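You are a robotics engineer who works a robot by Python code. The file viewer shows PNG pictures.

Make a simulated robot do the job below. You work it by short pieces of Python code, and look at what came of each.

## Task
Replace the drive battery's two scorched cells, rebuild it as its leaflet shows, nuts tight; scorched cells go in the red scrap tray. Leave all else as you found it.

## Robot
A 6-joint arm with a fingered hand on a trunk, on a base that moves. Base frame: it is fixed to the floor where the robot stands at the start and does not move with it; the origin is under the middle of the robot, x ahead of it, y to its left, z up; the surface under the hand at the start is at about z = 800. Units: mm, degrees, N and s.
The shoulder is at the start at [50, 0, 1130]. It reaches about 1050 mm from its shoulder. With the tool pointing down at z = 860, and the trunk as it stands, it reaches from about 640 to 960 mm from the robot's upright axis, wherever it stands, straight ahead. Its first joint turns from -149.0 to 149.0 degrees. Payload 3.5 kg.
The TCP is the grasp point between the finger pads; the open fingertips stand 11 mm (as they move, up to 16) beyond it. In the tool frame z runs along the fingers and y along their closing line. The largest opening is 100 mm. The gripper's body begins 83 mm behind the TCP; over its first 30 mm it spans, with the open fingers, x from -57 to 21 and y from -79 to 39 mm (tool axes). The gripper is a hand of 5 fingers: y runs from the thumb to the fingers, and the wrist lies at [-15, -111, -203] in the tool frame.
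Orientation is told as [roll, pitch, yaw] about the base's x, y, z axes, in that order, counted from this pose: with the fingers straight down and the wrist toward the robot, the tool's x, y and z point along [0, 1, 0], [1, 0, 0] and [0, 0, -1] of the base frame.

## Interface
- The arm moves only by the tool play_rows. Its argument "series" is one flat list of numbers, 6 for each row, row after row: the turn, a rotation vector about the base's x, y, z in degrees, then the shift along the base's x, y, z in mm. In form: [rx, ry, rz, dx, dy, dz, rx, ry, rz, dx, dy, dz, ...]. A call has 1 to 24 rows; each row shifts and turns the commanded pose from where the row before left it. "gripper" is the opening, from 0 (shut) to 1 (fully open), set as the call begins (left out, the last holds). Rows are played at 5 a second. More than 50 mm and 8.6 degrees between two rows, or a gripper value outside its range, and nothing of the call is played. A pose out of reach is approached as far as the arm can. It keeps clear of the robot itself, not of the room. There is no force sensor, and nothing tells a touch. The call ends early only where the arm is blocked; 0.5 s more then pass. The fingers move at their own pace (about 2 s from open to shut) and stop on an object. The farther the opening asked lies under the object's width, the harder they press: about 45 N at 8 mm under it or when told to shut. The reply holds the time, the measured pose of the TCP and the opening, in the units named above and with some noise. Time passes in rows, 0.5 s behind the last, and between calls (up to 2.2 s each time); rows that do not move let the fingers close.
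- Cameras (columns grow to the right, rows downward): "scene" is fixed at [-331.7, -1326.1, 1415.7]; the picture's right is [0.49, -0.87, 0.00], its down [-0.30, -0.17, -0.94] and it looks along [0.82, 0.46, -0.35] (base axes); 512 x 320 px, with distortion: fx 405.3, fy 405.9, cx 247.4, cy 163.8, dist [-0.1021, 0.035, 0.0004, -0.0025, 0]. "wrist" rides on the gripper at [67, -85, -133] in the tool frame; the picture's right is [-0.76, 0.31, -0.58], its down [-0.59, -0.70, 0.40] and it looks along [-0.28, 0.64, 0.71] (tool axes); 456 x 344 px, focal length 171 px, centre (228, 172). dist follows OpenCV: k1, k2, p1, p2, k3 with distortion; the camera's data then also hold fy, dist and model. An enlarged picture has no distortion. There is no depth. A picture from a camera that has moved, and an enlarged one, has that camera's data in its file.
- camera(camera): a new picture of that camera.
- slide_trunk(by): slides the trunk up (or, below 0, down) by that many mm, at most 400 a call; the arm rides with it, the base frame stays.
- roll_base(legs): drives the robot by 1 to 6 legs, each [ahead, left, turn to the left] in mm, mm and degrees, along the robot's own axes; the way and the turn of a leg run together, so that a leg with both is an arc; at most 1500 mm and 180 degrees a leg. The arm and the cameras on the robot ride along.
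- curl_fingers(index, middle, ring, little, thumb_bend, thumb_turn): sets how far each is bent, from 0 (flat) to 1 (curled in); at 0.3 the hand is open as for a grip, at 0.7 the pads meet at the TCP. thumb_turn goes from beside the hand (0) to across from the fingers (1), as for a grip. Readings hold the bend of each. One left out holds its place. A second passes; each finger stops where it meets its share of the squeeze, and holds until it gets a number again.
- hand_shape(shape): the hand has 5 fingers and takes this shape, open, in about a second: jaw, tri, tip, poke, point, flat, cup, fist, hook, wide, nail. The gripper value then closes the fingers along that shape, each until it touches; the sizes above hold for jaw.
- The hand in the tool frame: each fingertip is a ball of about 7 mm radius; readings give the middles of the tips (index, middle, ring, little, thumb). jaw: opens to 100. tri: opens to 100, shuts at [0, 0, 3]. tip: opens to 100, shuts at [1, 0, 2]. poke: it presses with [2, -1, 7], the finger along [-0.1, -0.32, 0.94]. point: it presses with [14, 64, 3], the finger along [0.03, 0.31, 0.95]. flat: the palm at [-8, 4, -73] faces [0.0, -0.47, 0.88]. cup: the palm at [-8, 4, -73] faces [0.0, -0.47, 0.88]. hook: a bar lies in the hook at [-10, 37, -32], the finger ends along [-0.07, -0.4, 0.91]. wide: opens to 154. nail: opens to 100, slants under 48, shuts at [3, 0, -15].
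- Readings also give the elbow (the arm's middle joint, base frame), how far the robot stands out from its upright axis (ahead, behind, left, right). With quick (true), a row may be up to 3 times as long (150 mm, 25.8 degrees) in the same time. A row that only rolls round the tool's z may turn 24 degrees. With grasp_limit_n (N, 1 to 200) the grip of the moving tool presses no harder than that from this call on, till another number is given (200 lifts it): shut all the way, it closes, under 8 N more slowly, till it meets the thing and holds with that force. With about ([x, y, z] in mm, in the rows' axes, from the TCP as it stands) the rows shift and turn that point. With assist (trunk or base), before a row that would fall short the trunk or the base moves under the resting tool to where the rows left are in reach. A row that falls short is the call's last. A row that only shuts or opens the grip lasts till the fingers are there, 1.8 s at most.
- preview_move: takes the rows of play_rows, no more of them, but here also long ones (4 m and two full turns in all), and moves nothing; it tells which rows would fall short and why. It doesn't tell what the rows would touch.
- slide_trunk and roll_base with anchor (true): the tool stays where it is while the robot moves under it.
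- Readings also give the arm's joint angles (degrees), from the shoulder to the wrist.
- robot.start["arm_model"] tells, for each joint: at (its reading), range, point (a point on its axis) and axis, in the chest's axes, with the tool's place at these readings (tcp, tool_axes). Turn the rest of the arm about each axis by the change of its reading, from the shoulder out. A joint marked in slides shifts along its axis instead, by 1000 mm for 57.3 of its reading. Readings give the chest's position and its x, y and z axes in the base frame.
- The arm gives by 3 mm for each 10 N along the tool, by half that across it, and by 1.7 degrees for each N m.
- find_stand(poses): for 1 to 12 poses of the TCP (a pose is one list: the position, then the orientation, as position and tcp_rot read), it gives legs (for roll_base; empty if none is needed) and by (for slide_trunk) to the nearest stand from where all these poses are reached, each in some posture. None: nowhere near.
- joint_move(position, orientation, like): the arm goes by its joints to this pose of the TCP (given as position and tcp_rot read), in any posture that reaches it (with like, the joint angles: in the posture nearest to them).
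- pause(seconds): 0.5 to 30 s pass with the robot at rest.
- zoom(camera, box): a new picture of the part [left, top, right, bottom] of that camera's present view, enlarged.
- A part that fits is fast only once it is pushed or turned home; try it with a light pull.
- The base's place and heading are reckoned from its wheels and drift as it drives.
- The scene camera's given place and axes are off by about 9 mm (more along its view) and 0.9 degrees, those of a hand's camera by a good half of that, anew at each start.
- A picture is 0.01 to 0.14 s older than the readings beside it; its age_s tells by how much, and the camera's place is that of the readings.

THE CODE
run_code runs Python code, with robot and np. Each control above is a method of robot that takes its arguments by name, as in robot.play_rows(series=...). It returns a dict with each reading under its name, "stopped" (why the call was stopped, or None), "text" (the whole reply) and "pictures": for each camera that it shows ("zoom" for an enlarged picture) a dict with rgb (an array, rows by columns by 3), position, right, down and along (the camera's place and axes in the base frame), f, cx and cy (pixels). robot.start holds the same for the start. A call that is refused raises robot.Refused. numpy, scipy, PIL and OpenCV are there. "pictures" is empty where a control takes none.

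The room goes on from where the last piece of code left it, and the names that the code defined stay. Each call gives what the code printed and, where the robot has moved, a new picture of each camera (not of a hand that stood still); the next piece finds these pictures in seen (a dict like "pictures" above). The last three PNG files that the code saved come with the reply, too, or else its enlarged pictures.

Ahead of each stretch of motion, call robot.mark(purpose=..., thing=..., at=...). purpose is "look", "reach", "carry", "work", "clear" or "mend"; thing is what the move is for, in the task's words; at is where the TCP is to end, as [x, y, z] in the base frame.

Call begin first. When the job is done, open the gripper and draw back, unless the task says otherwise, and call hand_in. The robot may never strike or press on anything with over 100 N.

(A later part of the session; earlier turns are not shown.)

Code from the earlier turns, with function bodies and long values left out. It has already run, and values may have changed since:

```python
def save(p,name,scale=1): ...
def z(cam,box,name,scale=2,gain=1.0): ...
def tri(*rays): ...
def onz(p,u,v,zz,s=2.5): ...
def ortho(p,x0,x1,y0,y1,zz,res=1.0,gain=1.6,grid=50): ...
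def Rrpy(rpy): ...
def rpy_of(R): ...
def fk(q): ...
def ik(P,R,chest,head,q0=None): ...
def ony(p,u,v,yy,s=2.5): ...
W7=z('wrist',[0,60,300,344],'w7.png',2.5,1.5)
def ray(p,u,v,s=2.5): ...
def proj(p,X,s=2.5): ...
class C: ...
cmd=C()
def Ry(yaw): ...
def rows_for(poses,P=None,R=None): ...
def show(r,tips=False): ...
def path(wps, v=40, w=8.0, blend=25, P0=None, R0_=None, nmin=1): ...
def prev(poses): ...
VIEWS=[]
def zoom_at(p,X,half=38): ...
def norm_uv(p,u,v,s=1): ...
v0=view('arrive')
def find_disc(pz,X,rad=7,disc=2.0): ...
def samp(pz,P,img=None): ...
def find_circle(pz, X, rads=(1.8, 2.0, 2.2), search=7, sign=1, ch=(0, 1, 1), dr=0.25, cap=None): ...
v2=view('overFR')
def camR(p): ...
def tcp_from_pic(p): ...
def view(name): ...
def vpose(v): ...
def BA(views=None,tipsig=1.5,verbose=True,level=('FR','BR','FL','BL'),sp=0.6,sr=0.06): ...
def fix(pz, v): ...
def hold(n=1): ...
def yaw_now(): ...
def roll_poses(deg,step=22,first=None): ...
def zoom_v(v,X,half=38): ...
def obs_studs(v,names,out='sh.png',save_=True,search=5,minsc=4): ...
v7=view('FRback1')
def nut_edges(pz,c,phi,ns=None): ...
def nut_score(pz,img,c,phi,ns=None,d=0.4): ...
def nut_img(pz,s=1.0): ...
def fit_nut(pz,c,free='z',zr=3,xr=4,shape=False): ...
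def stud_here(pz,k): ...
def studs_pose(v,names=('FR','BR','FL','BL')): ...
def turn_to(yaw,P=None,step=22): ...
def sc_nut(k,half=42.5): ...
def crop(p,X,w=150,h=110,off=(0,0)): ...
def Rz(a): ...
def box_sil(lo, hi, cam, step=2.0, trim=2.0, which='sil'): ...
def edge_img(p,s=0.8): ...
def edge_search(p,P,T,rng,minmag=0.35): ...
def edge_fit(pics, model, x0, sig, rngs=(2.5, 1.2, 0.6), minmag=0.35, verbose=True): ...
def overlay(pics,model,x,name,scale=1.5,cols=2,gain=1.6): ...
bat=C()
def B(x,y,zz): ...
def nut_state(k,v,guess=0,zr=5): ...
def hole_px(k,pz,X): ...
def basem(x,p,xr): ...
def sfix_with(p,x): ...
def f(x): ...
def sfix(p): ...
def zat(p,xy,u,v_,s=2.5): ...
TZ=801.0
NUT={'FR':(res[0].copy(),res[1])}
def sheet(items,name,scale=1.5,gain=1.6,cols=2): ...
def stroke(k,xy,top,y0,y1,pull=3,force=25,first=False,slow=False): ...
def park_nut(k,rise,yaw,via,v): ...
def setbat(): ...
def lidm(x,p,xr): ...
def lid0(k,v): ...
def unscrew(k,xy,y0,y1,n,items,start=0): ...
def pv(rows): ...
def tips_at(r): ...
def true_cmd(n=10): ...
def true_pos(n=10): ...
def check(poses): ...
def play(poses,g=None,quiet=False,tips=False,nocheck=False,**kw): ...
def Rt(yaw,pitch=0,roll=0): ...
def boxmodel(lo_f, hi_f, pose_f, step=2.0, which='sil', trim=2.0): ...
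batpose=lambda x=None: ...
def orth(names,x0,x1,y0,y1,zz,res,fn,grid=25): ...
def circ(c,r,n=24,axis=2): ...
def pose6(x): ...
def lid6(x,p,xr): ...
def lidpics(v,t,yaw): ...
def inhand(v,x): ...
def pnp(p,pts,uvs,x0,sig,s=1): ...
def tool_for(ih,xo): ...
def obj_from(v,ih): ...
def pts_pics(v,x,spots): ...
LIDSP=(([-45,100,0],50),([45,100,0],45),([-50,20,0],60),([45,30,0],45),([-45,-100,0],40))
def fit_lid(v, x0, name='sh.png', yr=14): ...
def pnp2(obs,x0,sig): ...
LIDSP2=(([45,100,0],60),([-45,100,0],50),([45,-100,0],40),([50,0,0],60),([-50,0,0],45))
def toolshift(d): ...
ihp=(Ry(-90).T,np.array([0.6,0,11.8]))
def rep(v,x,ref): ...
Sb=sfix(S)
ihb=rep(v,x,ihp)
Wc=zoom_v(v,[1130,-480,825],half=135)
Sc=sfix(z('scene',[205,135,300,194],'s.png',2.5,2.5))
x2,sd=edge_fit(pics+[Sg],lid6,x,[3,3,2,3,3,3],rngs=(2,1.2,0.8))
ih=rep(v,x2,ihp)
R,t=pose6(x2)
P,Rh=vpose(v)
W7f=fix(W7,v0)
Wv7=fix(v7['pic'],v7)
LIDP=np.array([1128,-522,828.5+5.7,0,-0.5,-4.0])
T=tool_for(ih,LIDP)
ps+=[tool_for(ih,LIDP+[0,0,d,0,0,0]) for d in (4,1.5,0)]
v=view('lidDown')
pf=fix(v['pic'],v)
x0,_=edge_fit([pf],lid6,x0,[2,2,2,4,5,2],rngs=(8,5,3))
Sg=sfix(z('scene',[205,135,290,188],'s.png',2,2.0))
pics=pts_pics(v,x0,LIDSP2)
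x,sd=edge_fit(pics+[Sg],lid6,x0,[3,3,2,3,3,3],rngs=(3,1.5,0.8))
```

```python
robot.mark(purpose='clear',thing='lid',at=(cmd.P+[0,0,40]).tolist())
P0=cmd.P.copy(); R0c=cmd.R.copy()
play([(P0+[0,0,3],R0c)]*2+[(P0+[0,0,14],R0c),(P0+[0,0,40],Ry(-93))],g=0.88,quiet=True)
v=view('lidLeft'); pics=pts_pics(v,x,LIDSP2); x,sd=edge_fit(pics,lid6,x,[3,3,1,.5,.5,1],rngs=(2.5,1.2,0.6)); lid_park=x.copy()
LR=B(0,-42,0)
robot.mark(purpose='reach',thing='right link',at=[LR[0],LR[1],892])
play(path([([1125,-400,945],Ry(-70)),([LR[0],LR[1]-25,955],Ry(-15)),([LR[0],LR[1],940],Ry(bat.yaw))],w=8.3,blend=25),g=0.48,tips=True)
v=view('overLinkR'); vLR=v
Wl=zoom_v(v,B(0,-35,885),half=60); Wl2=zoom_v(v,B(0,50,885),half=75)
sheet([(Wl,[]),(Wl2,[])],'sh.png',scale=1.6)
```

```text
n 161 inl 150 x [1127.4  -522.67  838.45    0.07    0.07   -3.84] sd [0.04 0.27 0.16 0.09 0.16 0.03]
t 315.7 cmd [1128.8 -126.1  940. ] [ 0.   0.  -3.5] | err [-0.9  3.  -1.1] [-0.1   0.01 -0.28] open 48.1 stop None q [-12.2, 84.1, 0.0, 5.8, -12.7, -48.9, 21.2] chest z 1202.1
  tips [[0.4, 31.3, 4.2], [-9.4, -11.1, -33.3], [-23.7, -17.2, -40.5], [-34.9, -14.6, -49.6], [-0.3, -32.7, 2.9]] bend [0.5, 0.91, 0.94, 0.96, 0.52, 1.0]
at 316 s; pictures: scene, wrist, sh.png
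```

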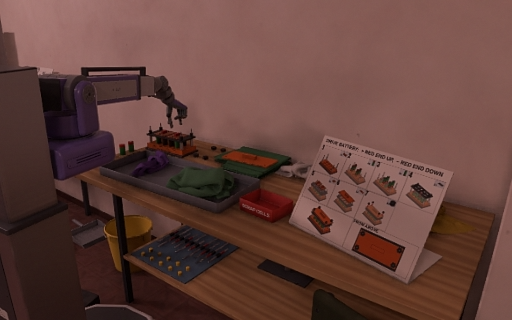

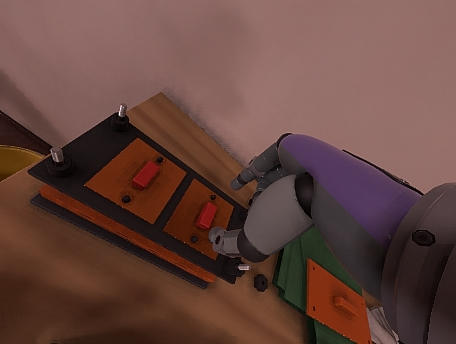

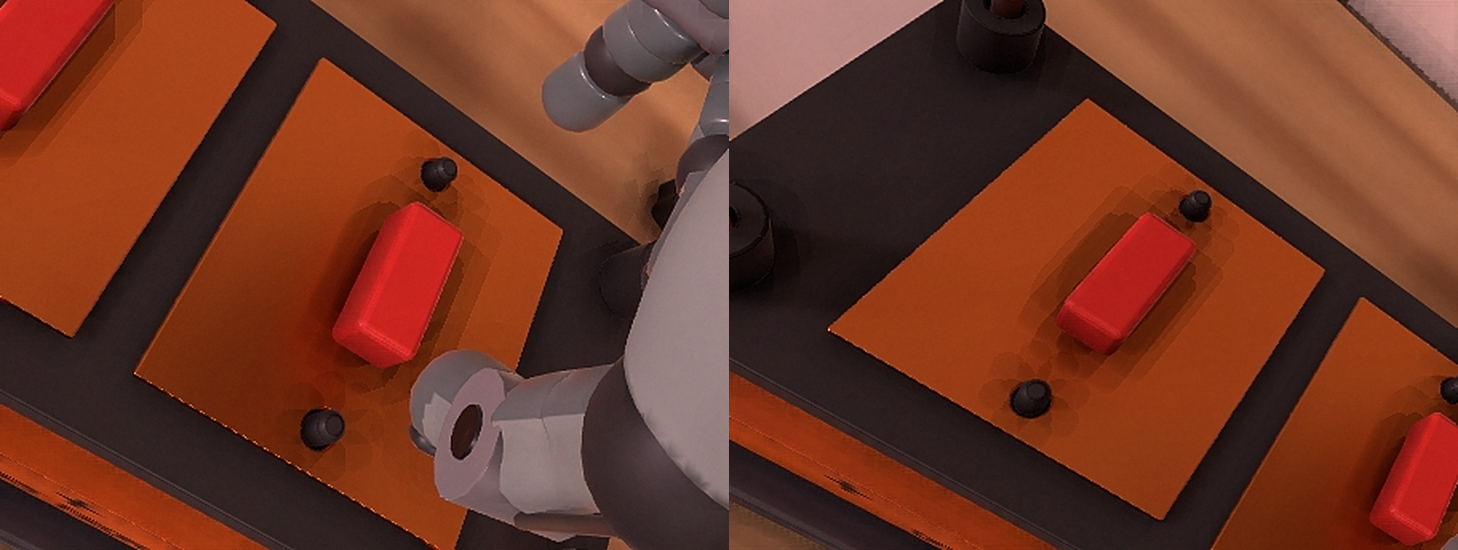

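```python
def bf(X): return Rz(-bat.yaw)@(np.array(X)-np.r_[bat.c[:2],0])
for uv in [(321,57),(563,230),(134,373)]: print('R',bf(onz(Wl,*uv,882,1.6)))
for uv in [(1087-729,98),(1325-729,270),(1162-729,520),(828-729,330)]: print('L',bf(onz(Wl2,*uv,882,1.6)))
for uv in [(443,168),(327,425)]: print('pegR top',bf(onz(Wl,*uv,889,1.6)))
for uv in [(1198-729,200),(1035-729,392)]: print('pegL top',bf(onz(Wl2,*uv,889,1.6)))
Sk=sfix(robot.zoom(camera='scene',box=[135,112,220,165])['pictures']['zoom'])
sheet([(crop(Sk,B(0,0,880),330,130),[])],'s.png',scale=4,gain=2.0)
def linkm(x,p,xr,dims=None):
    R,t=pose6(xr); hx,hy,th=dims or LD
    P,T=box_sil([-hx,-hy,-th],[hx,hy,0],R.T@(p['position']-t),step=2); R,t=pose6(x); return P@R.T+t,T@R.T
for c,p in ((42,Wl2),(-42,Wl)):
    m=boxmodel(lambda x:[x[0]-x[2],x[1]-x[3],880.5],lambda x:[x[0]+x[2],x[1]+x[3],882],batpose); x,_=edge_fit([p],m,[0,c,42,36],[3]*4,rngs=(4,2,1))
    m=boxmodel(lambda x:[x[0]-x[2],x[1]-x[3],882],lambda x:[x[0]+x[2],x[1]+x[3],x[4]],batpose,step=1,trim=3); x,_=edge_fit([Wl,Wl2,Sk],m,[0,c,16,7,895],[3]*5,rngs=(2.5,1.5,1))
overlay([Wl,Wl2],m,x,'sh.png')
```

```text
R [ 38.65  -5.17 882.  ]
R [ 38.52 -76.96 882.  ]
R [-37.03  -5.35 882.  ]
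L [ 39.5   78.93 882.  ]
L [ 38.95   7.   882.  ]
L [-36.78   7.01 882.  ]
L [-36.85  78.85 882.  ]
pegR top [ 28.94 -39.59 889.  ]
pegR top [-30.3  -39.54 889.  ]
pegL top [ 29.44  43.14 889.  ]
pegL top [-29.59  42.98 889.  ]
n 109 inl 109 x [-1.28 43.02 40.71 36.14] sd [2.12 0.03 2.12 0.03]
n 172 inl 130 x [  0.38  42.88  13.57   6.97 894.9 ] sd [0.08 0.03 0.08 0.03 0.07]
n 96 inl 93 x [ -1.58 -41.24  40.42  35.82] sd [2.12 0.04 2.12 0.04]
n 207 inl 180 x [  0.87 -41.43  14.41   6.54 894.96] sd [0.05 0.03 0.05 0.03 0.07]
at 316 s; pictures: s.png, sh.png
```

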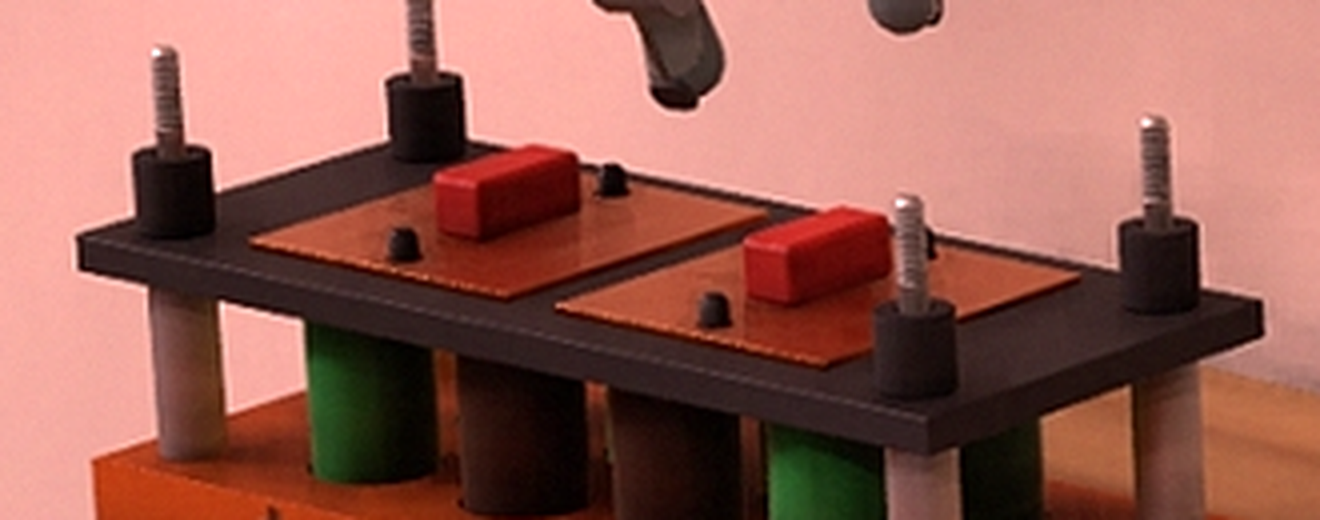

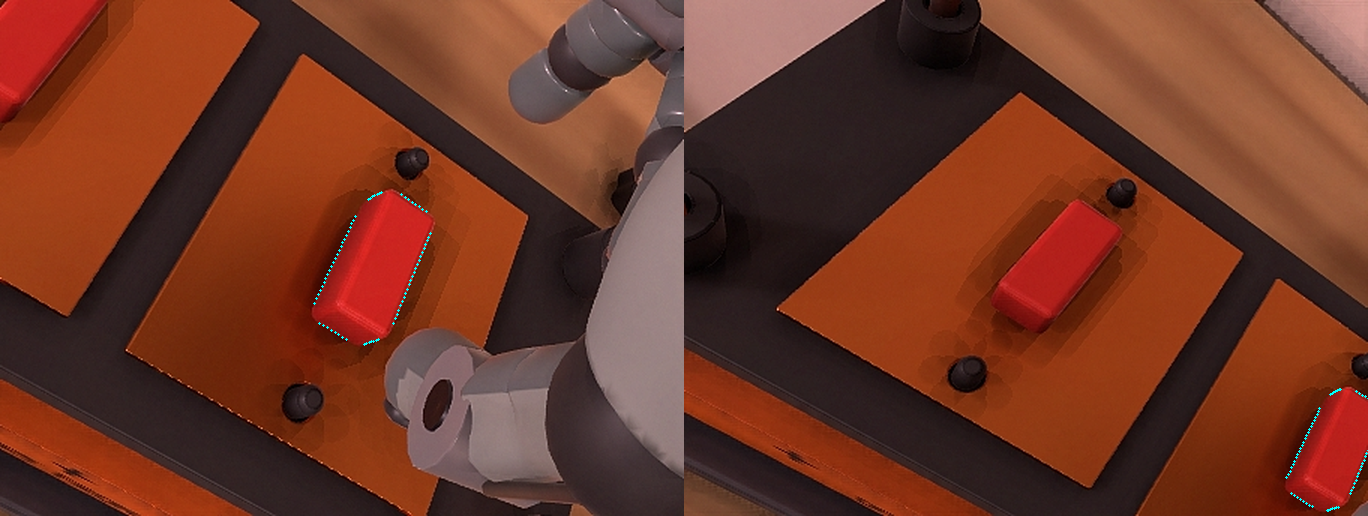

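```python
vb=[w for w in VIEWS if w['name']=='blocked'][0]; cp=fix(vb['pic'],vb)['position']; print(cp,proj(Sb,cp,2.5),zat(Sb,cp,693,252),zat(Sb,cp,680,180))
LD=(38,36,1.4)
LINKSP=(([25,25,0],42),([-25,25,0],42),([25,-25,0],38),([-25,-25,0],38))
def fit_link(v,x0,sig=(3,3,1,1,1,2),name=None,rngs=(3,1.5,0.7),extra=()):
    pics=pts_pics(v,x0,LINKSP); x,sd=edge_fit(pics+list(extra),linkm,x0,sig,rngs=rngs)
    if name: overlay(pics,linkm,x,name,scale=0.75,cols=4)
    return x
yl=bat.yaw-90
G=B(-0.3,-42,892.8)
ps=path([(G+[0,0,30],Ry(yl+12)),(G+[0,0,14],Ry(yl))],w=8.3,blend=5)+[(G+[0,0,5],Ry(yl)),(G,Ry(yl))]
play(ps,g=0.28,tips=True)
v=view('atLinkR'); x=fit_link(v,np.r_[B(0,-42,882),0,0,bat.yaw],name='sh.png'); print(inhand(v,x)[1])
```

```text
[1102.24 -238.01  969.33] [694.   254.23] (np.float64(970.3143882321694), np.float64(0.3490509166250938)) (np.float64(999.658323843283), np.float64(4.298221142898753))
t 318.8 cmd [1128.5 -126.   892.8] [  0.    0.  -93.5] | err [0.5 0.8 2.4] [-0.09  0.11 -0.08] open 25.8 stop None q [-19.8, 81.6, 0.0, 13.7, -33.9, -96.8, 113.9] chest z 1202.3
  tips [[0.4, 19.8, 4.6], [-9.4, -11.1, -33.3], [-23.7, -17.2, -40.5], [-33.4, -15.6, -49.1], [-0.5, -22.9, 2.8]] bend [0.56, 0.91, 0.94, 0.96, 0.59, 1.0]
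n 159 inl 153 x [1128.41 -126.79  880.65    0.54   -0.11   -3.58] sd [0.08 0.11 0.23 0.15 0.19 0.09]
[-0.08  1.27 13.17]
at 319 s; pictures: scene, wrist, sh.png
```

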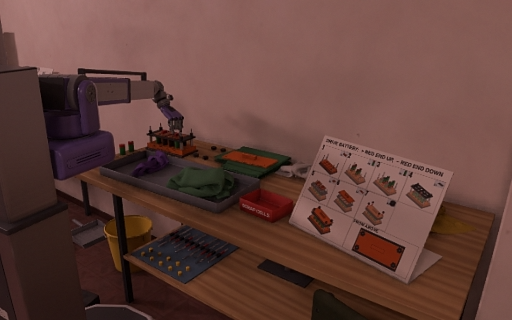

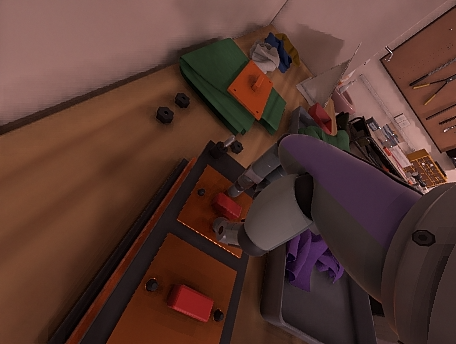

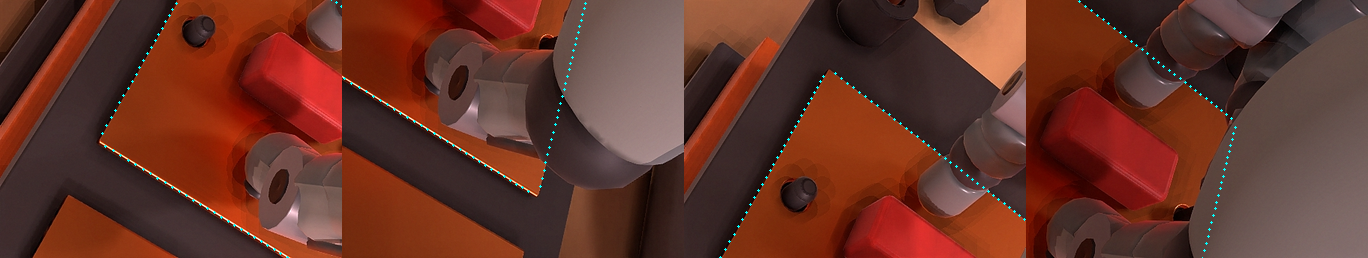

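```python
linkR_home=x.copy(); ihl0=inhand(v,x)
play(hold(1),g=0,grasp_limit_n=10,tips=True)
robot.mark(purpose='carry',thing='right link',at=[1024,-342,814])
play(hold(1)+[(G+[0,0,d],cmd.R) for d in (2,6,12,20)],tips=True)
v=view('linkRup'); x=fit_link(v,obj_from(v,ihl0),sig=(3,3,2,4,4,5),name='sh.png',rngs=(5,3,1.5,0.7)); ih=rep(v,x,ihl0)
Sg=sfix(robot.zoom(camera='scene',box=[135,112,220,165])['pictures']['zoom']); sheet([(crop(Sg,B(0,0,890),330,130),[])],'s.png',scale=3,gain=2.0)
```

```text
t 320.0 cmd [1128.5 -126.   892.8] [  0.    0.  -93.5] | err [1.  0.9 2.4] [ 0.09 -0.11 -0.28] open 16.9 stop None q [-19.7, 81.6, 0.0, 13.7, -33.6, -96.6, 113.9] chest z 1202.1
  tips [[0.0, 15.4, 3.2], [-9.4, -11.1, -33.3], [-23.7, -17.2, -40.5], [-33.4, -15.6, -49.1], [0.1, -14.0, 2.9]] bend [0.62, 0.91, 0.94, 0.96, 0.65, 1.0]
t 322.4 cmd [1128.5 -126.   912.8] [  0.    0.  -93.5] | err [-0.9 -0.1 -1.3] [-0.1   0.01 -0.18] open 8.7 stop None q [-19.7, 83.0, 0.0, 13.5, -33.9, -97.9, 113.0] chest z 1202.1
  tips [[0.7, 12.7, 3.6], [-8.5, -15.3, -49.2], [-22.9, -19.4, -55.1], [-32.1, -16.3, -63.1], [0.3, -11.0, 2.0]] bend [0.66, 1.0, 1.0, 1.0, 0.67, 1.0]
n 159 inl 154 x [1127.44 -127.72  899.46    1.36    0.44   -2.87] sd [0.08 0.1  0.2  0.14 0.19 0.09]
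in hand [ 0.12  1.32 12.53] turn [ 0.77 -0.55 -0.78]
at 322 s; pictures: scene, wrist, sh.png, s.png
```

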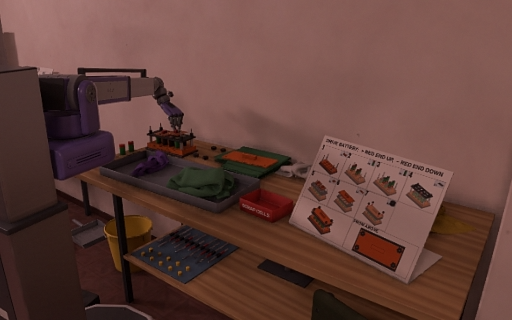

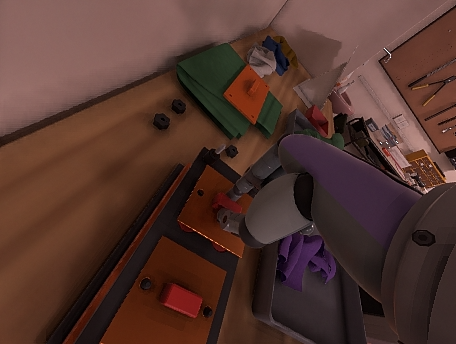

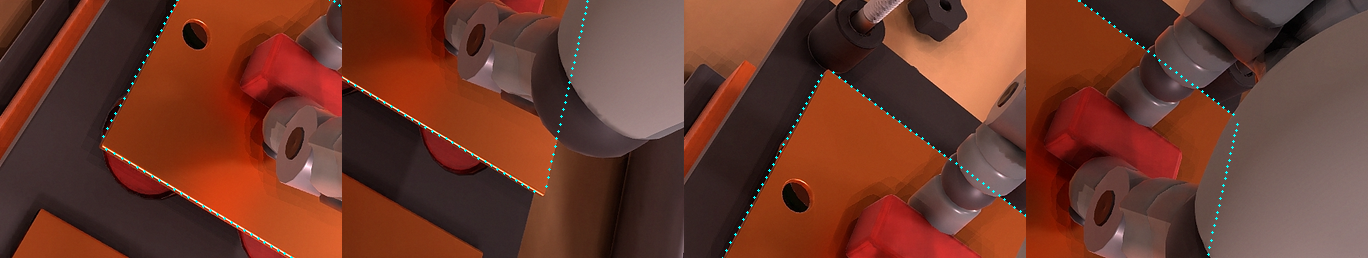

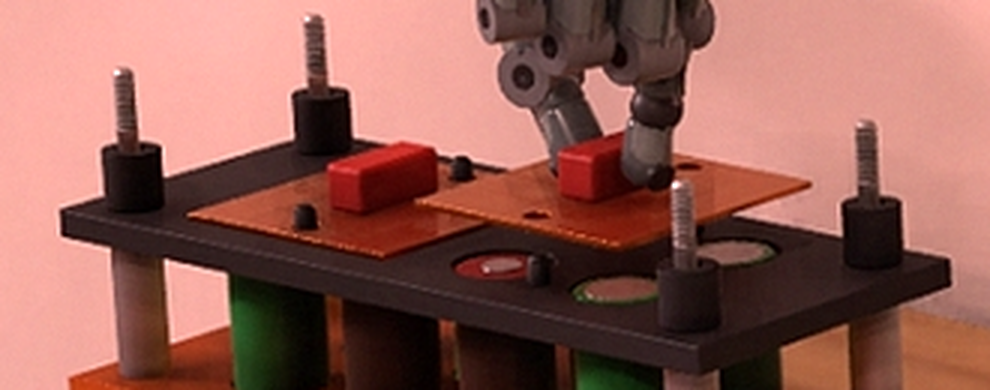

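```python
LINKP={'R':np.array([1024,-340,TZ+1.4,0,0,-3.5]),'L':np.array([1030,-260,TZ+1.4,0,0,-3.5])}
def park_link(k,ih,via):
    X=LINKP[k]
    ps=path([tool_for(ih,w) for w in via]+[tool_for(ih,X+[3,0,70,0,0,0]),tool_for(ih,X+[0,0,14,0,0,0])],v=35,w=5,blend=18)
    play(ps)
    v=view('link'+k+'hover'); x=fit_link(v,obj_from(v,ih),sig=(3,3,2,4,4,5),rngs=(4,2,1,0.7)); ih2=rep(v,x,ih)
    assert np.linalg.norm(ih2[1]-ih[1])<3
    ih=(ih2[0],(ih[1]+ih2[1])/2)
    play([tool_for(ih,X+[0,0,d,0,0,0]) for d in (7,3,1,-0.3)],quiet=True)
    robot.mark(purpose='clear',thing=k.replace('R','right').replace('L','left')+' link',at=(cmd.P+[0,0,25]).tolist())
    play(hold(1)+[(cmd.P+[0,0,8],cmd.R),(cmd.P+[0,0,25],cmd.R)],g=0.28)
    v=view('link'+k+'left'); x=fit_link(v,X,sig=(3,3,1,.2,.2,3),name='sh.png'); LINKP[k+'at']=x
    return v
v=park_link('R',ih,[np.r_[B(0,-44,935),0,0,-3.5],[1050,-290,935,0,0,-3.5]])
```

```text
t 325.4 cmd [1023.9 -338.4  828.9] [  0.4  -1.4 -94.3] | err [-0.5 -0.   0.4] [ 0.2  -0.25 -0.1 ] open 7.8 stop None q [-3.1, 73.1, 0.0, 6.3, -38.4, -80.8, 106.7] chest z 1202.1
n 157 inl 153 x [1023.69 -340.11  816.75   -0.96   -0.66   -4.56] sd [0.08 0.1  0.2  0.15 0.2  0.11]
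in hand [ 0.4   1.1  13.03] turn [-1.19  0.46  1.01]
t 328.7 cmd [1023.8 -338.7  839.9] [ -0.1  -0.2 -93.3] | err [-0.6  1.2  0.1] [-0.17 -0.1  -0.02] open 33.1 stop None q [-2.8, 74.2, 0.0, 6.1, -37.6, -81.1, 104.6] chest z 1202.1
n 213 inl 213 x [1023.39 -339.54  801.07    0.39    0.07   -3.51] sd [0.06 0.08 0.17 0.11 0.11 0.06]
at 329 s; pictures: scene, wrist, sh.png
```

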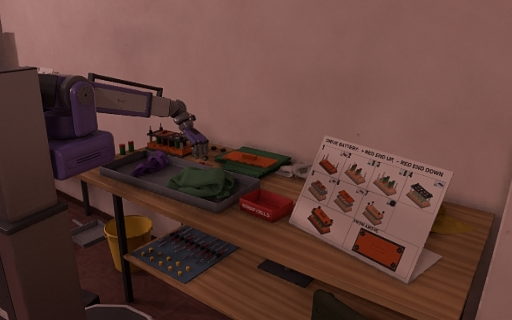

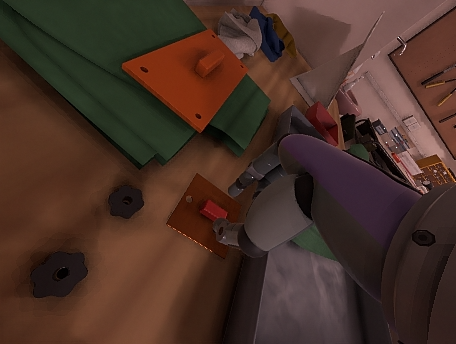

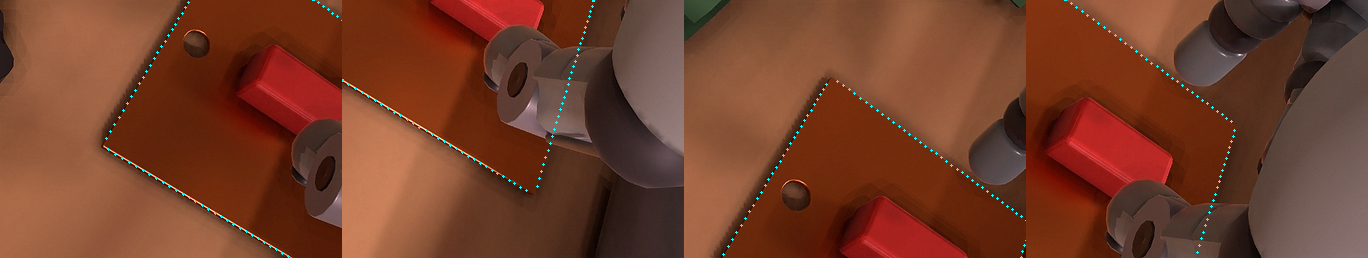

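```python
G=B(-0.3,42.3,892.8)
robot.mark(purpose='reach',thing='left link',at=G.tolist())
ps=path([([1030,-330,945],Ry(yl)),(G+[-5,-20,55],Ry(yl)),(G+[0,0,14],Ry(yl))],blend=25)+[(G+[0,0,5],Ry(yl)),(G,Ry(yl))]
play(ps)
v=view('atLinkL'); x=fit_link(v,np.r_[B(0,42,882),0,0,bat.yaw]); ihl0=inhand(v,x); print(ihl0[1]); linkL_home=x.copy()
assert abs(ihl0[1][0])<2.5 and abs(ihl0[1][1])<3.5
play(hold(1),g=0,grasp_limit_n=10,quiet=True)
robot.mark(purpose='carry',thing='left link',at=[1030,-260,814])
play(hold(1)+[(G+[0,0,d],cmd.R) for d in (2,6,12,20)],tips=True)
v=view('linkLup'); x=fit_link(v,obj_from(v,ihl0),sig=(3,3,2,4,4,5),name='sh.png',rngs=(5,3,1.5,0.7)); ih=rep(v,x,ihl0)
```

```text
t 331.9 cmd [1133.6  -41.9  892.8] [  0.    0.  -93.5] | err [-0.3  1.6  0. ] [ 0.29 -0.12  0.02] open 33.9 stop None q [-25.7, 82.0, 0.0, 15.7, -32.1, -100.0, 118.6] chest z 1202.2
n 161 inl 154 x [1134.02  -43.67  880.63    0.56   -0.17   -3.61] sd [0.08 0.13 0.27 0.18 0.18 0.09]
[ 0.88  2.76 12.6 ]
t 336.0 cmd [1133.6  -41.9  912.8] [  0.    0.  -93.5] | err [-1.1 -0.7 -1.1] [ 0.19 -0.11  0.02] open 16.5 stop None q [-25.6, 83.5, 0.0, 15.5, -32.3, -101.3, 117.7] chest z 1202.1
  tips [[0.9, 15.4, 3.1], [-7.5, -16.4, -48.1], [-23.2, -18.9, -55.7], [-32.0, -16.9, -62.3], [-0.1, -9.7, 3.2]] bend [0.65, 1.0, 1.0, 1.0, 0.68, 1.0]
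n 175 inl 142 x [1131.75  -50.89  890.84   -5.95   -1.85   -0.82] sd [0.12 0.18 0.38 0.32 0.18 0.09]
in hand [-0.55  8.53 22.07] turn [-6.35  1.84 -2.7 ]
at 336 s; pictures: scene, wrist, sh.png
```

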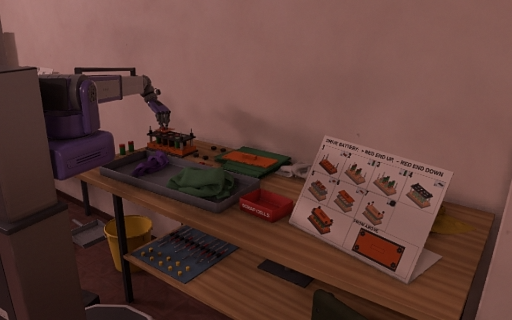

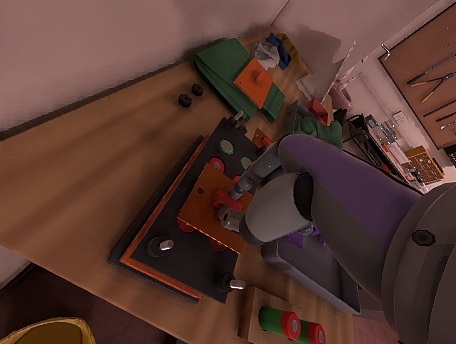

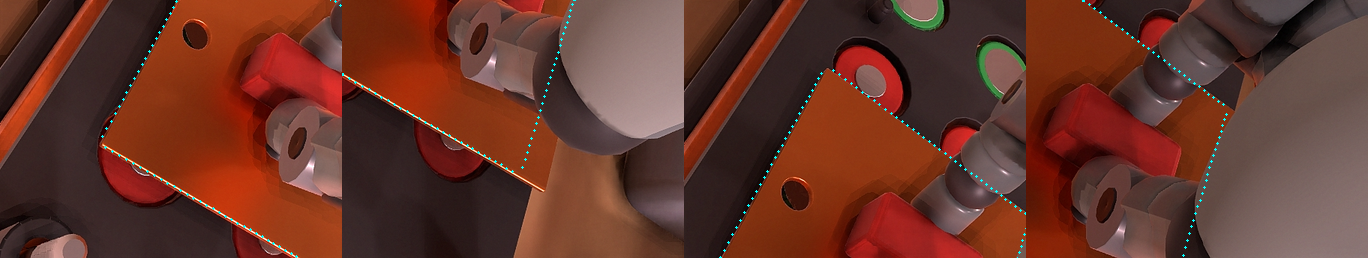

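```python
x=fit_link(v,obj_from(v,ihl0),sig=(3,3,1,3,3,4),rngs=(1.8,1.0,0.7)); ih=rep(v,x,ihl0)
assert np.linalg.norm(ih[1]-ihl0[1])<2.5
def park_link(k,ih,via):
    X=LINKP[k]
    ps=path([tool_for(ih,w) for w in via]+[tool_for(ih,X+[3,0,70,0,0,0]),tool_for(ih,X+[0,0,14,0,0,0])],v=35,w=5,blend=18)
    play(ps)
    v=view('link'+k+'hover'); x=fit_link(v,obj_from(v,ih),sig=(3,3,1,3,3,4),rngs=(2,1,0.7)); ih2=rep(v,x,ih)
    assert np.linalg.norm(ih2[1]-ih[1])<3
    ih=(ih2[0],(ih[1]+ih2[1])/2)
    play([tool_for(ih,X+[0,0,d,0,0,0]) for d in (7,3,0.5,-1.0)],quiet=True)
    robot.mark(purpose='clear',thing=k.replace('R','right').replace('L','left')+' link',at=(cmd.P+[0,0,25]).tolist())
    play(hold(1)+[(cmd.P+[0,0,8],cmd.R),(cmd.P+[0,0,25],cmd.R)],g=0.28)
    v=view('link'+k+'left'); x=fit_link(v,X-[0,0,1,0,0,0],sig=(3,3,1,.2,.2,3),name='sh.png',rngs=(2,1,0.7)); LINKP[k+'at']=x
    return v
v=park_link('L',ih,[np.r_[B(0,40,935),0,0,-3.5],[1045,-225,938,0,0,-3.5]])
Sg=sfix(robot.zoom(camera='scene',box=[135,112,220,165])['pictures']['zoom']); sheet([(crop(Sg,B(0,0,880),330,130),[])],'s.png',scale=4,gain=2.2)
```

```text
n 162 inl 149 x [1133.71  -46.16  900.59    0.56    1.06   -2.43] sd [0.08 0.1  0.21 0.15 0.2  0.09]
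in hand [ 1.13  3.65 12.33] turn [ 0.12 -1.2  -1.19]
t 339.1 cmd [1028.9 -256.2  828.7] [  1.1  -0.3 -94.5] | err [-0.8 -0.8 -0.1] [ 0.22 -0.13 -0.  ] open 7.0 stop None q [-10.9, 73.5, 0.0, 7.0, -36.0, -84.9, 112.7] chest z 1202.1
n 158 inl 144 x [1028.94 -259.83  816.     -0.5     0.28   -3.24] sd [0.08 0.11 0.21 0.16 0.23 0.11]
in hand [ 1.17  2.83 12.75] turn [-0.75 -0.23 -0.22]
t 342.3 cmd [1028.8 -256.7  838.9] [  1.3   0.4 -94.7] | err [ 0.2  0.1 -0.5] [ 0.2  0.2 -0.3] open 26.7 stop None q [-10.7, 74.6, 0.0, 6.9, -35.3, -85.7, 112.3] chest z 1202.1
n 198 inl 197 x [1028.85 -260.38  800.57    0.38    0.01   -5.26] sd [0.06 0.08 0.18 0.12 0.11 0.06]
at 342 s; pictures: scene, wrist, sh.png, s.png
```

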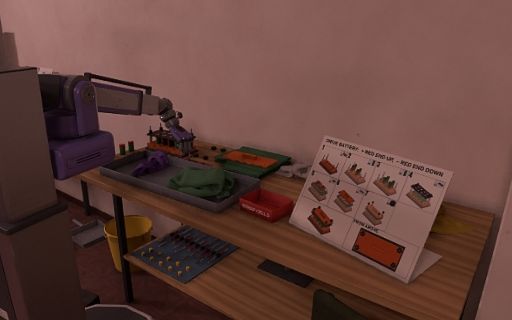

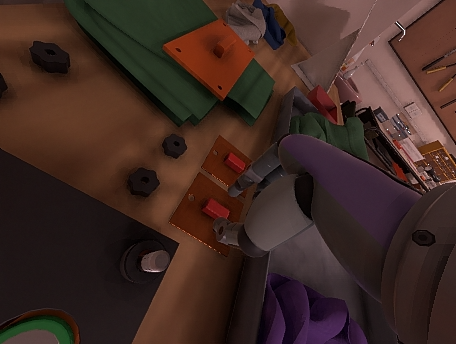

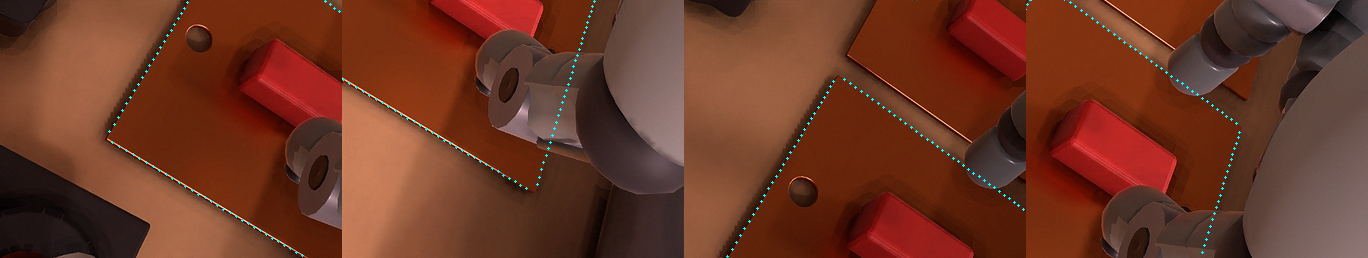

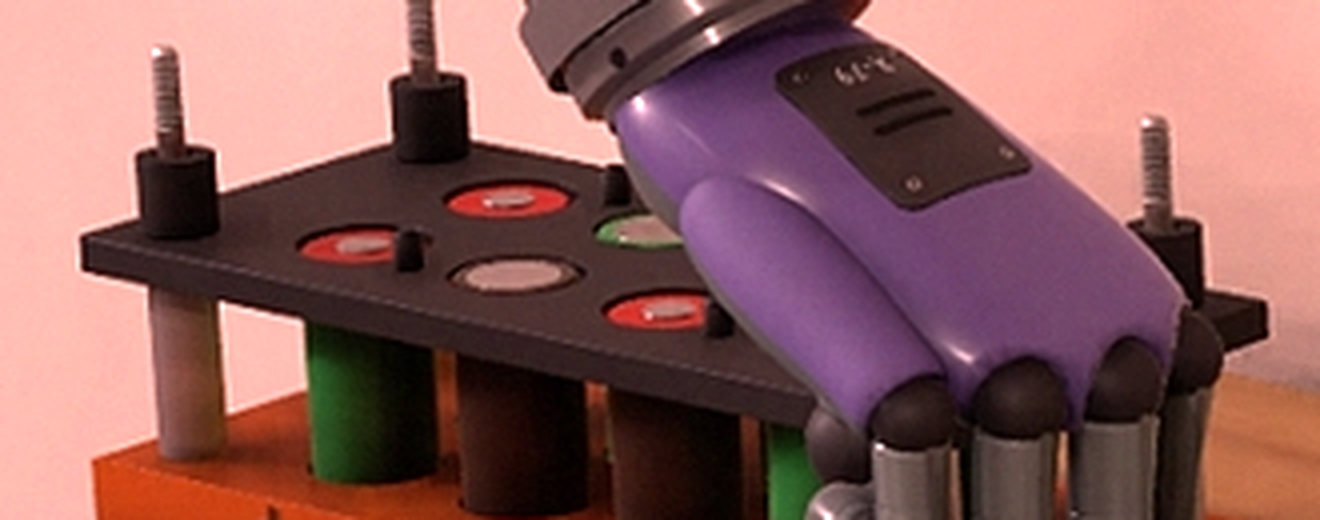

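```python
GP=B(0,0,878.0)
robot.mark(purpose='reach',thing='black plate',at=GP.tolist())
ps=path([([1032,-255,935],Ry(-80)),([1100,-130,950],Ry(-25)),(GP+[0,0,42],Ry(bat.yaw))],w=8.3,blend=25)
play(ps,g=1.0,quiet=True)
r=robot.hand_shape(shape='tri')
r=robot.curl_fingers(index=0.24,middle=0.24,thumb_bend=0.24); cmd.r=r; show(r,True)
v=view('overPlate'); vP0=v
def plate6(x,p,xr):
    R,t=pose6(xr); P,T=box_sil([-50,-115,-8],[50,115,0],R.T@(p['position']-t),step=3)
    R,t=pose6(x); return P@R.T+t,T@R.T
x0=np.r_[B(0,0,880.5),0,0,bat.yaw]; pics=pts_pics(v,x0,LIDSP)
x,sd=edge_fit(pics,plate6,x0,[2,2,1,.2,.2,.5],rngs=(2,1,0.7),minmag=0.25); overlay(pics,plate6,x,'sh.png',scale=0.9,cols=3,gain=2.2)
```

```text
t 347.8 cmd [1131.3  -84.1  920. ] [ 0.   0.  -3.5] | err [-1.3  1.5 -0.7] [ 0.01  0.1  -0.58] open 104.6 stop None q [-16.0, 82.3, 0.0, 6.5, -15.9, -48.0, 27.0] chest z 1202.1
  tips [[7.0, 59.1, -1.8], [-10.5, 67.1, 0.9], [-24.2, -16.0, -40.7], [-33.6, -15.8, -49.5], [0.2, -59.9, 2.5]] bend [0.28, 0.24, 0.94, 0.96, 0.24, 0.98]
n 193 inl 189 x [1132.27  -84.77  879.42    0.05    0.33   -3.69] sd [0.04 0.06 0.09 0.08 0.1  0.03]
at 348 s; pictures: scene, wrist, sh.png
```

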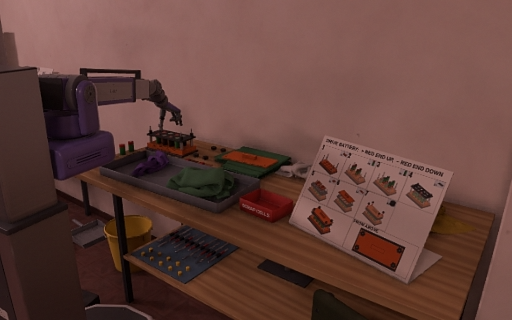

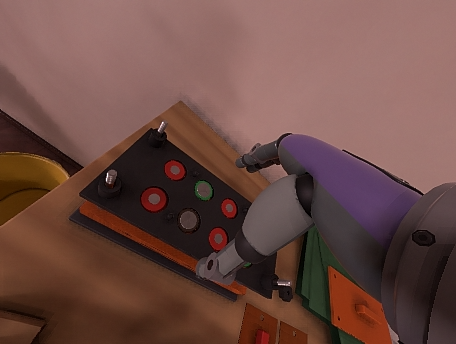

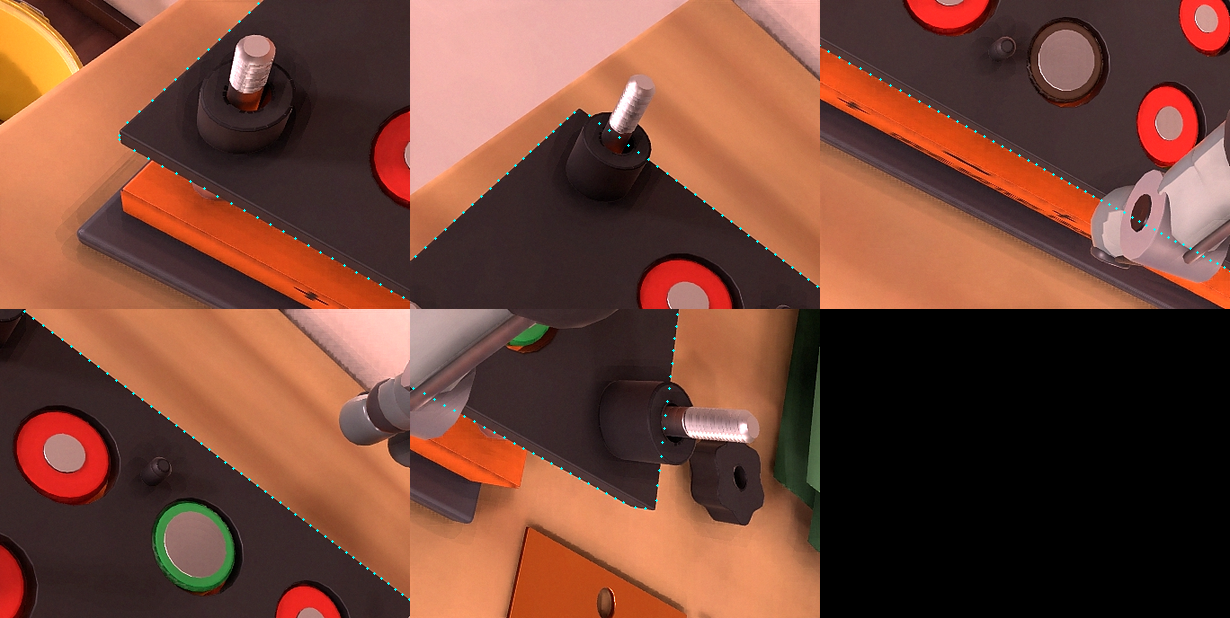

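```python
plate_home=x.copy()
Q=np.mean([tips_at(pv([[0,0,0,s,s,s]]))-s for s in (-0.4,-0.2,0,0.2,0.4)],0); print((Q-cmd.P)@cmd.R)
GP=np.r_[B(1.0,-0.3,0)[:2],877.8]
ps=[(GP+[0,0,d],Ry(bat.yaw)) for d in (28,13,4,0)]
play(ps,tips=True)
v=view('atPlate'); pics=pts_pics(v,plate_home,LIDSP); x,sd=edge_fit(pics,plate6,plate_home,[2,2,1,.2,.2,.5],rngs=(2,1,0.7),minmag=0.25); ihP0=inhand(v,x); print(ihP0[1])
Sg=sfix(robot.zoom(camera='scene',box=[135,112,220,165])['pictures']['zoom']); sheet([(crop(Sg,B(0,0,890),330,150),[])],'s.png',scale=3.5,gain=2.2)
```

```text
[[  6.76  58.75  -1.4 ]
 [-11.39  66.68   1.6 ]
 [-24.1  -16.29 -40.6 ]
 [-33.12 -16.34 -48.6 ]
 [  0.05 -60.26   2.2 ]]
t 349.2 cmd [1132.3  -84.5  877.8] [ 0.   0.  -3.5] | err [-0.4 -0.8 -1.5] [ 0.11  0.09 -0.08] open 107.6 stop None q [-15.7, 78.4, 0.0, 7.0, -16.3, -44.1, 27.4] chest z 1202.1
  tips [[7.3, 62.2, -2.5], [-10.5, 67.1, 0.9], [-24.2, -16.0, -40.7], [-33.6, -15.8, -49.5], [0.2, -59.9, 2.5]] bend [0.26, 0.24, 0.94, 0.96, 0.24, 0.98]
n 166 inl 165 x [1131.73  -84.47  879.4     0.17    0.36   -3.71] sd [0.05 0.08 0.09 0.08 0.1  0.03]
[ 0.52  0.1  -1.94]
at 349 s; pictures: scene, wrist, s.png
```

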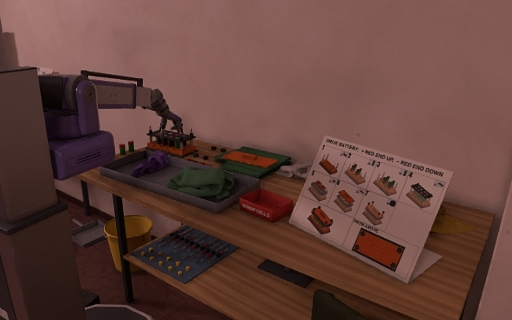

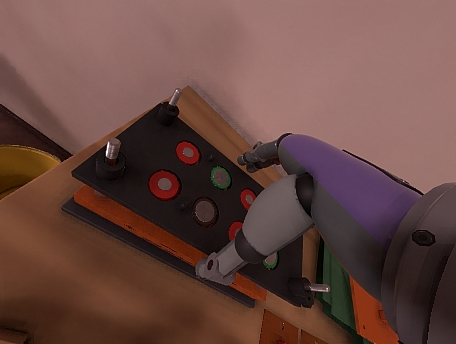

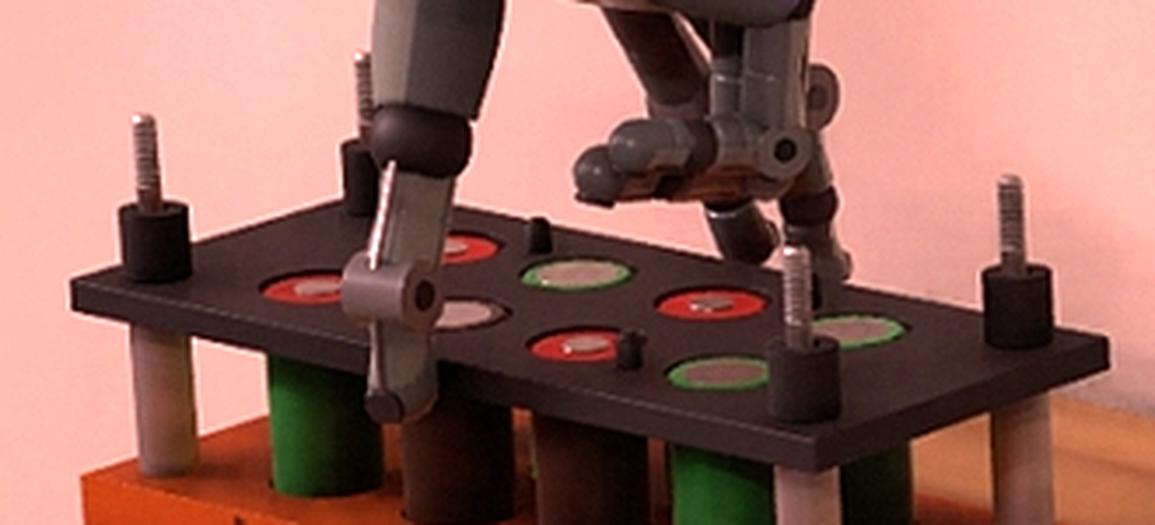

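```python
play(hold(1),g=0,grasp_limit_n=16,tips=True)
robot.mark(purpose='carry',thing='black plate',at=[1198,-274,822])
play(hold(2)+[(GP+[0,0,d],cmd.R) for d in (2,5,10,16,22)],tips=True)
v=view('plateUp1'); x0=obj_from(v,ihP0); pics=pts_pics(v,x0,LIDSP); x,sd=edge_fit(pics,plate6,x0,[2,2,2,2,2,2],rngs=(3,1.5,0.7),minmag=0.25); ih=rep(v,x,ihP0)
Sg=sfix(robot.zoom(camera='scene',box=[135,112,220,165])['pictures']['zoom']); sheet([(crop(Sg,B(0,0,890),330,170),[])],'s.png',scale=3.5,gain=2.2)
```

```text
t 350.5 cmd [1132.3  -84.5  877.8] [ 0.   0.  -3.5] | err [-0.8 -0.3  0.1] [ 0.2  -0.01 -0.08] open 96.4 stop None q [-15.7, 78.4, 0.0, 7.0, -16.4, -44.1, 27.5] chest z 1202.2
  tips [[8.4, 55.0, 0.6], [-9.9, 54.4, 4.1], [-22.9, -19.1, -48.3], [-31.4, -18.0, -56.9], [-0.1, -55.3, 3.1]] bend [0.3, 0.32, 0.98, 1.0, 0.31, 0.98]
t 352.3 cmd [1132.3  -84.5  899.8] [ 0.   0.  -3.5] | err [0.3 0.  0.5] [ 0.11  0.09 -0.08] open 96.9 stop None q [-15.7, 80.4, 0.0, 6.9, -15.7, -46.1, 26.5] chest z 1202.1
  tips [[8.4, 55.0, 0.6], [-9.9, 54.4, 4.1], [-22.9, -19.1, -55.2], [-32.2, -16.9, -63.6], [-0.1, -55.3, 3.1]] bend [0.31, 0.32, 1.0, 1.0, 0.31, 0.98]
n 171 inl 151 x [1132.45  -84.11  901.06   -2.23    0.36   -3.69] sd [0.05 0.1  0.1  0.1  0.12 0.04]
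in hand [ 0.55  0.08 -1.38] turn [ 0.05 -2.39 -0.01]
at 352 s; pictures: scene, wrist, s.png
```

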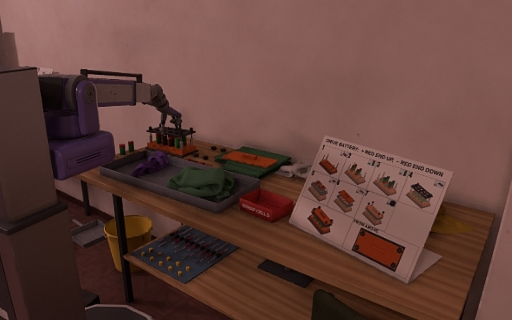

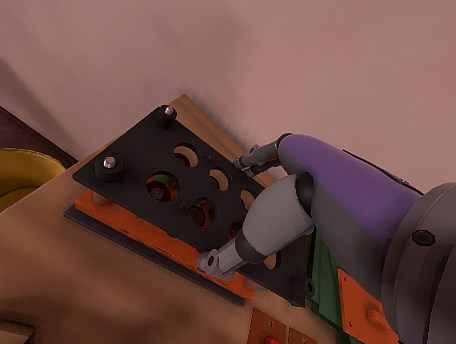

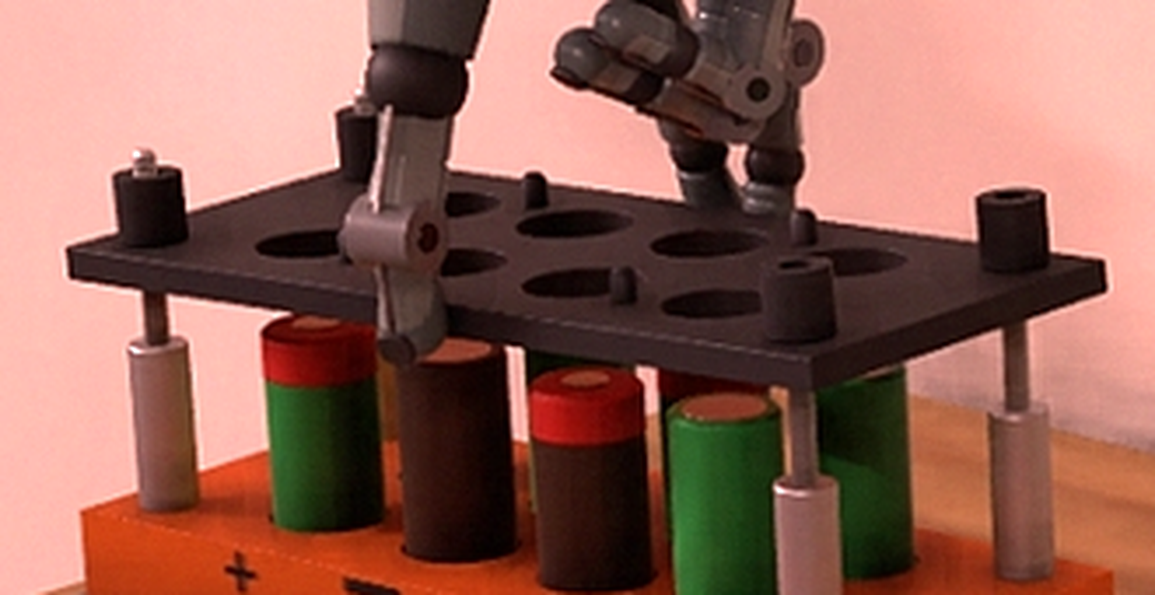

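```python
def lv(zz,xo=None):
    xo=plate_home if xo is None else xo
    return np.r_[xo[:2],zz,0,0.3,xo[5]]
xh=np.r_[1132.2,-84.3,0,0,0,-3.68]
play([tool_for(ih,lv(zz,xh)) for zz in (904,910,917,925,934,942)],tips=True)
v=view('plateUp2'); x0=obj_from(v,ih); pics=pts_pics(v,x0,LIDSP); x,sd=edge_fit(pics,plate6,x0,[2,2,2,3,2,2],rngs=(5,3,1.5,0.7),minmag=0.25); ih2=rep(v,x,ihP0)
Sg=sfix(robot.zoom(camera='scene',box=[135,105,220,158])['pictures']['zoom']); sheet([(crop(Sg,B(0,0,905),330,190),[])],'s.png',scale=3.5,gain=2.2)
```

```text
t 354.0 cmd [1132.1  -84.8  940.6] [ 2.2  0.  -3.5] | err [-0.5 -0.6 -1. ] [-0.12  0.38 -0.  ] open 96.9 stop None q [-15.0, 84.3, 0.0, 6.5, -12.1, -49.2, 24.2] chest z 1202.1
  tips [[8.4, 55.0, 0.6], [-9.9, 54.4, 4.1], [-22.9, -19.1, -55.2], [-32.2, -16.9, -63.6], [-0.1, -55.3, 3.1]] bend [0.31, 0.32, 1.0, 1.0, 0.31, 0.98]
n 166 inl 158 x [1132.27  -84.91  941.4    -1.01    0.8    -3.67] sd [0.05 0.11 0.1  0.1  0.12 0.04]
in hand [ 0.46  0.1  -1.25] turn [ 0.15 -3.25  0.04]
at 354 s; pictures: scene, wrist, s.png
```

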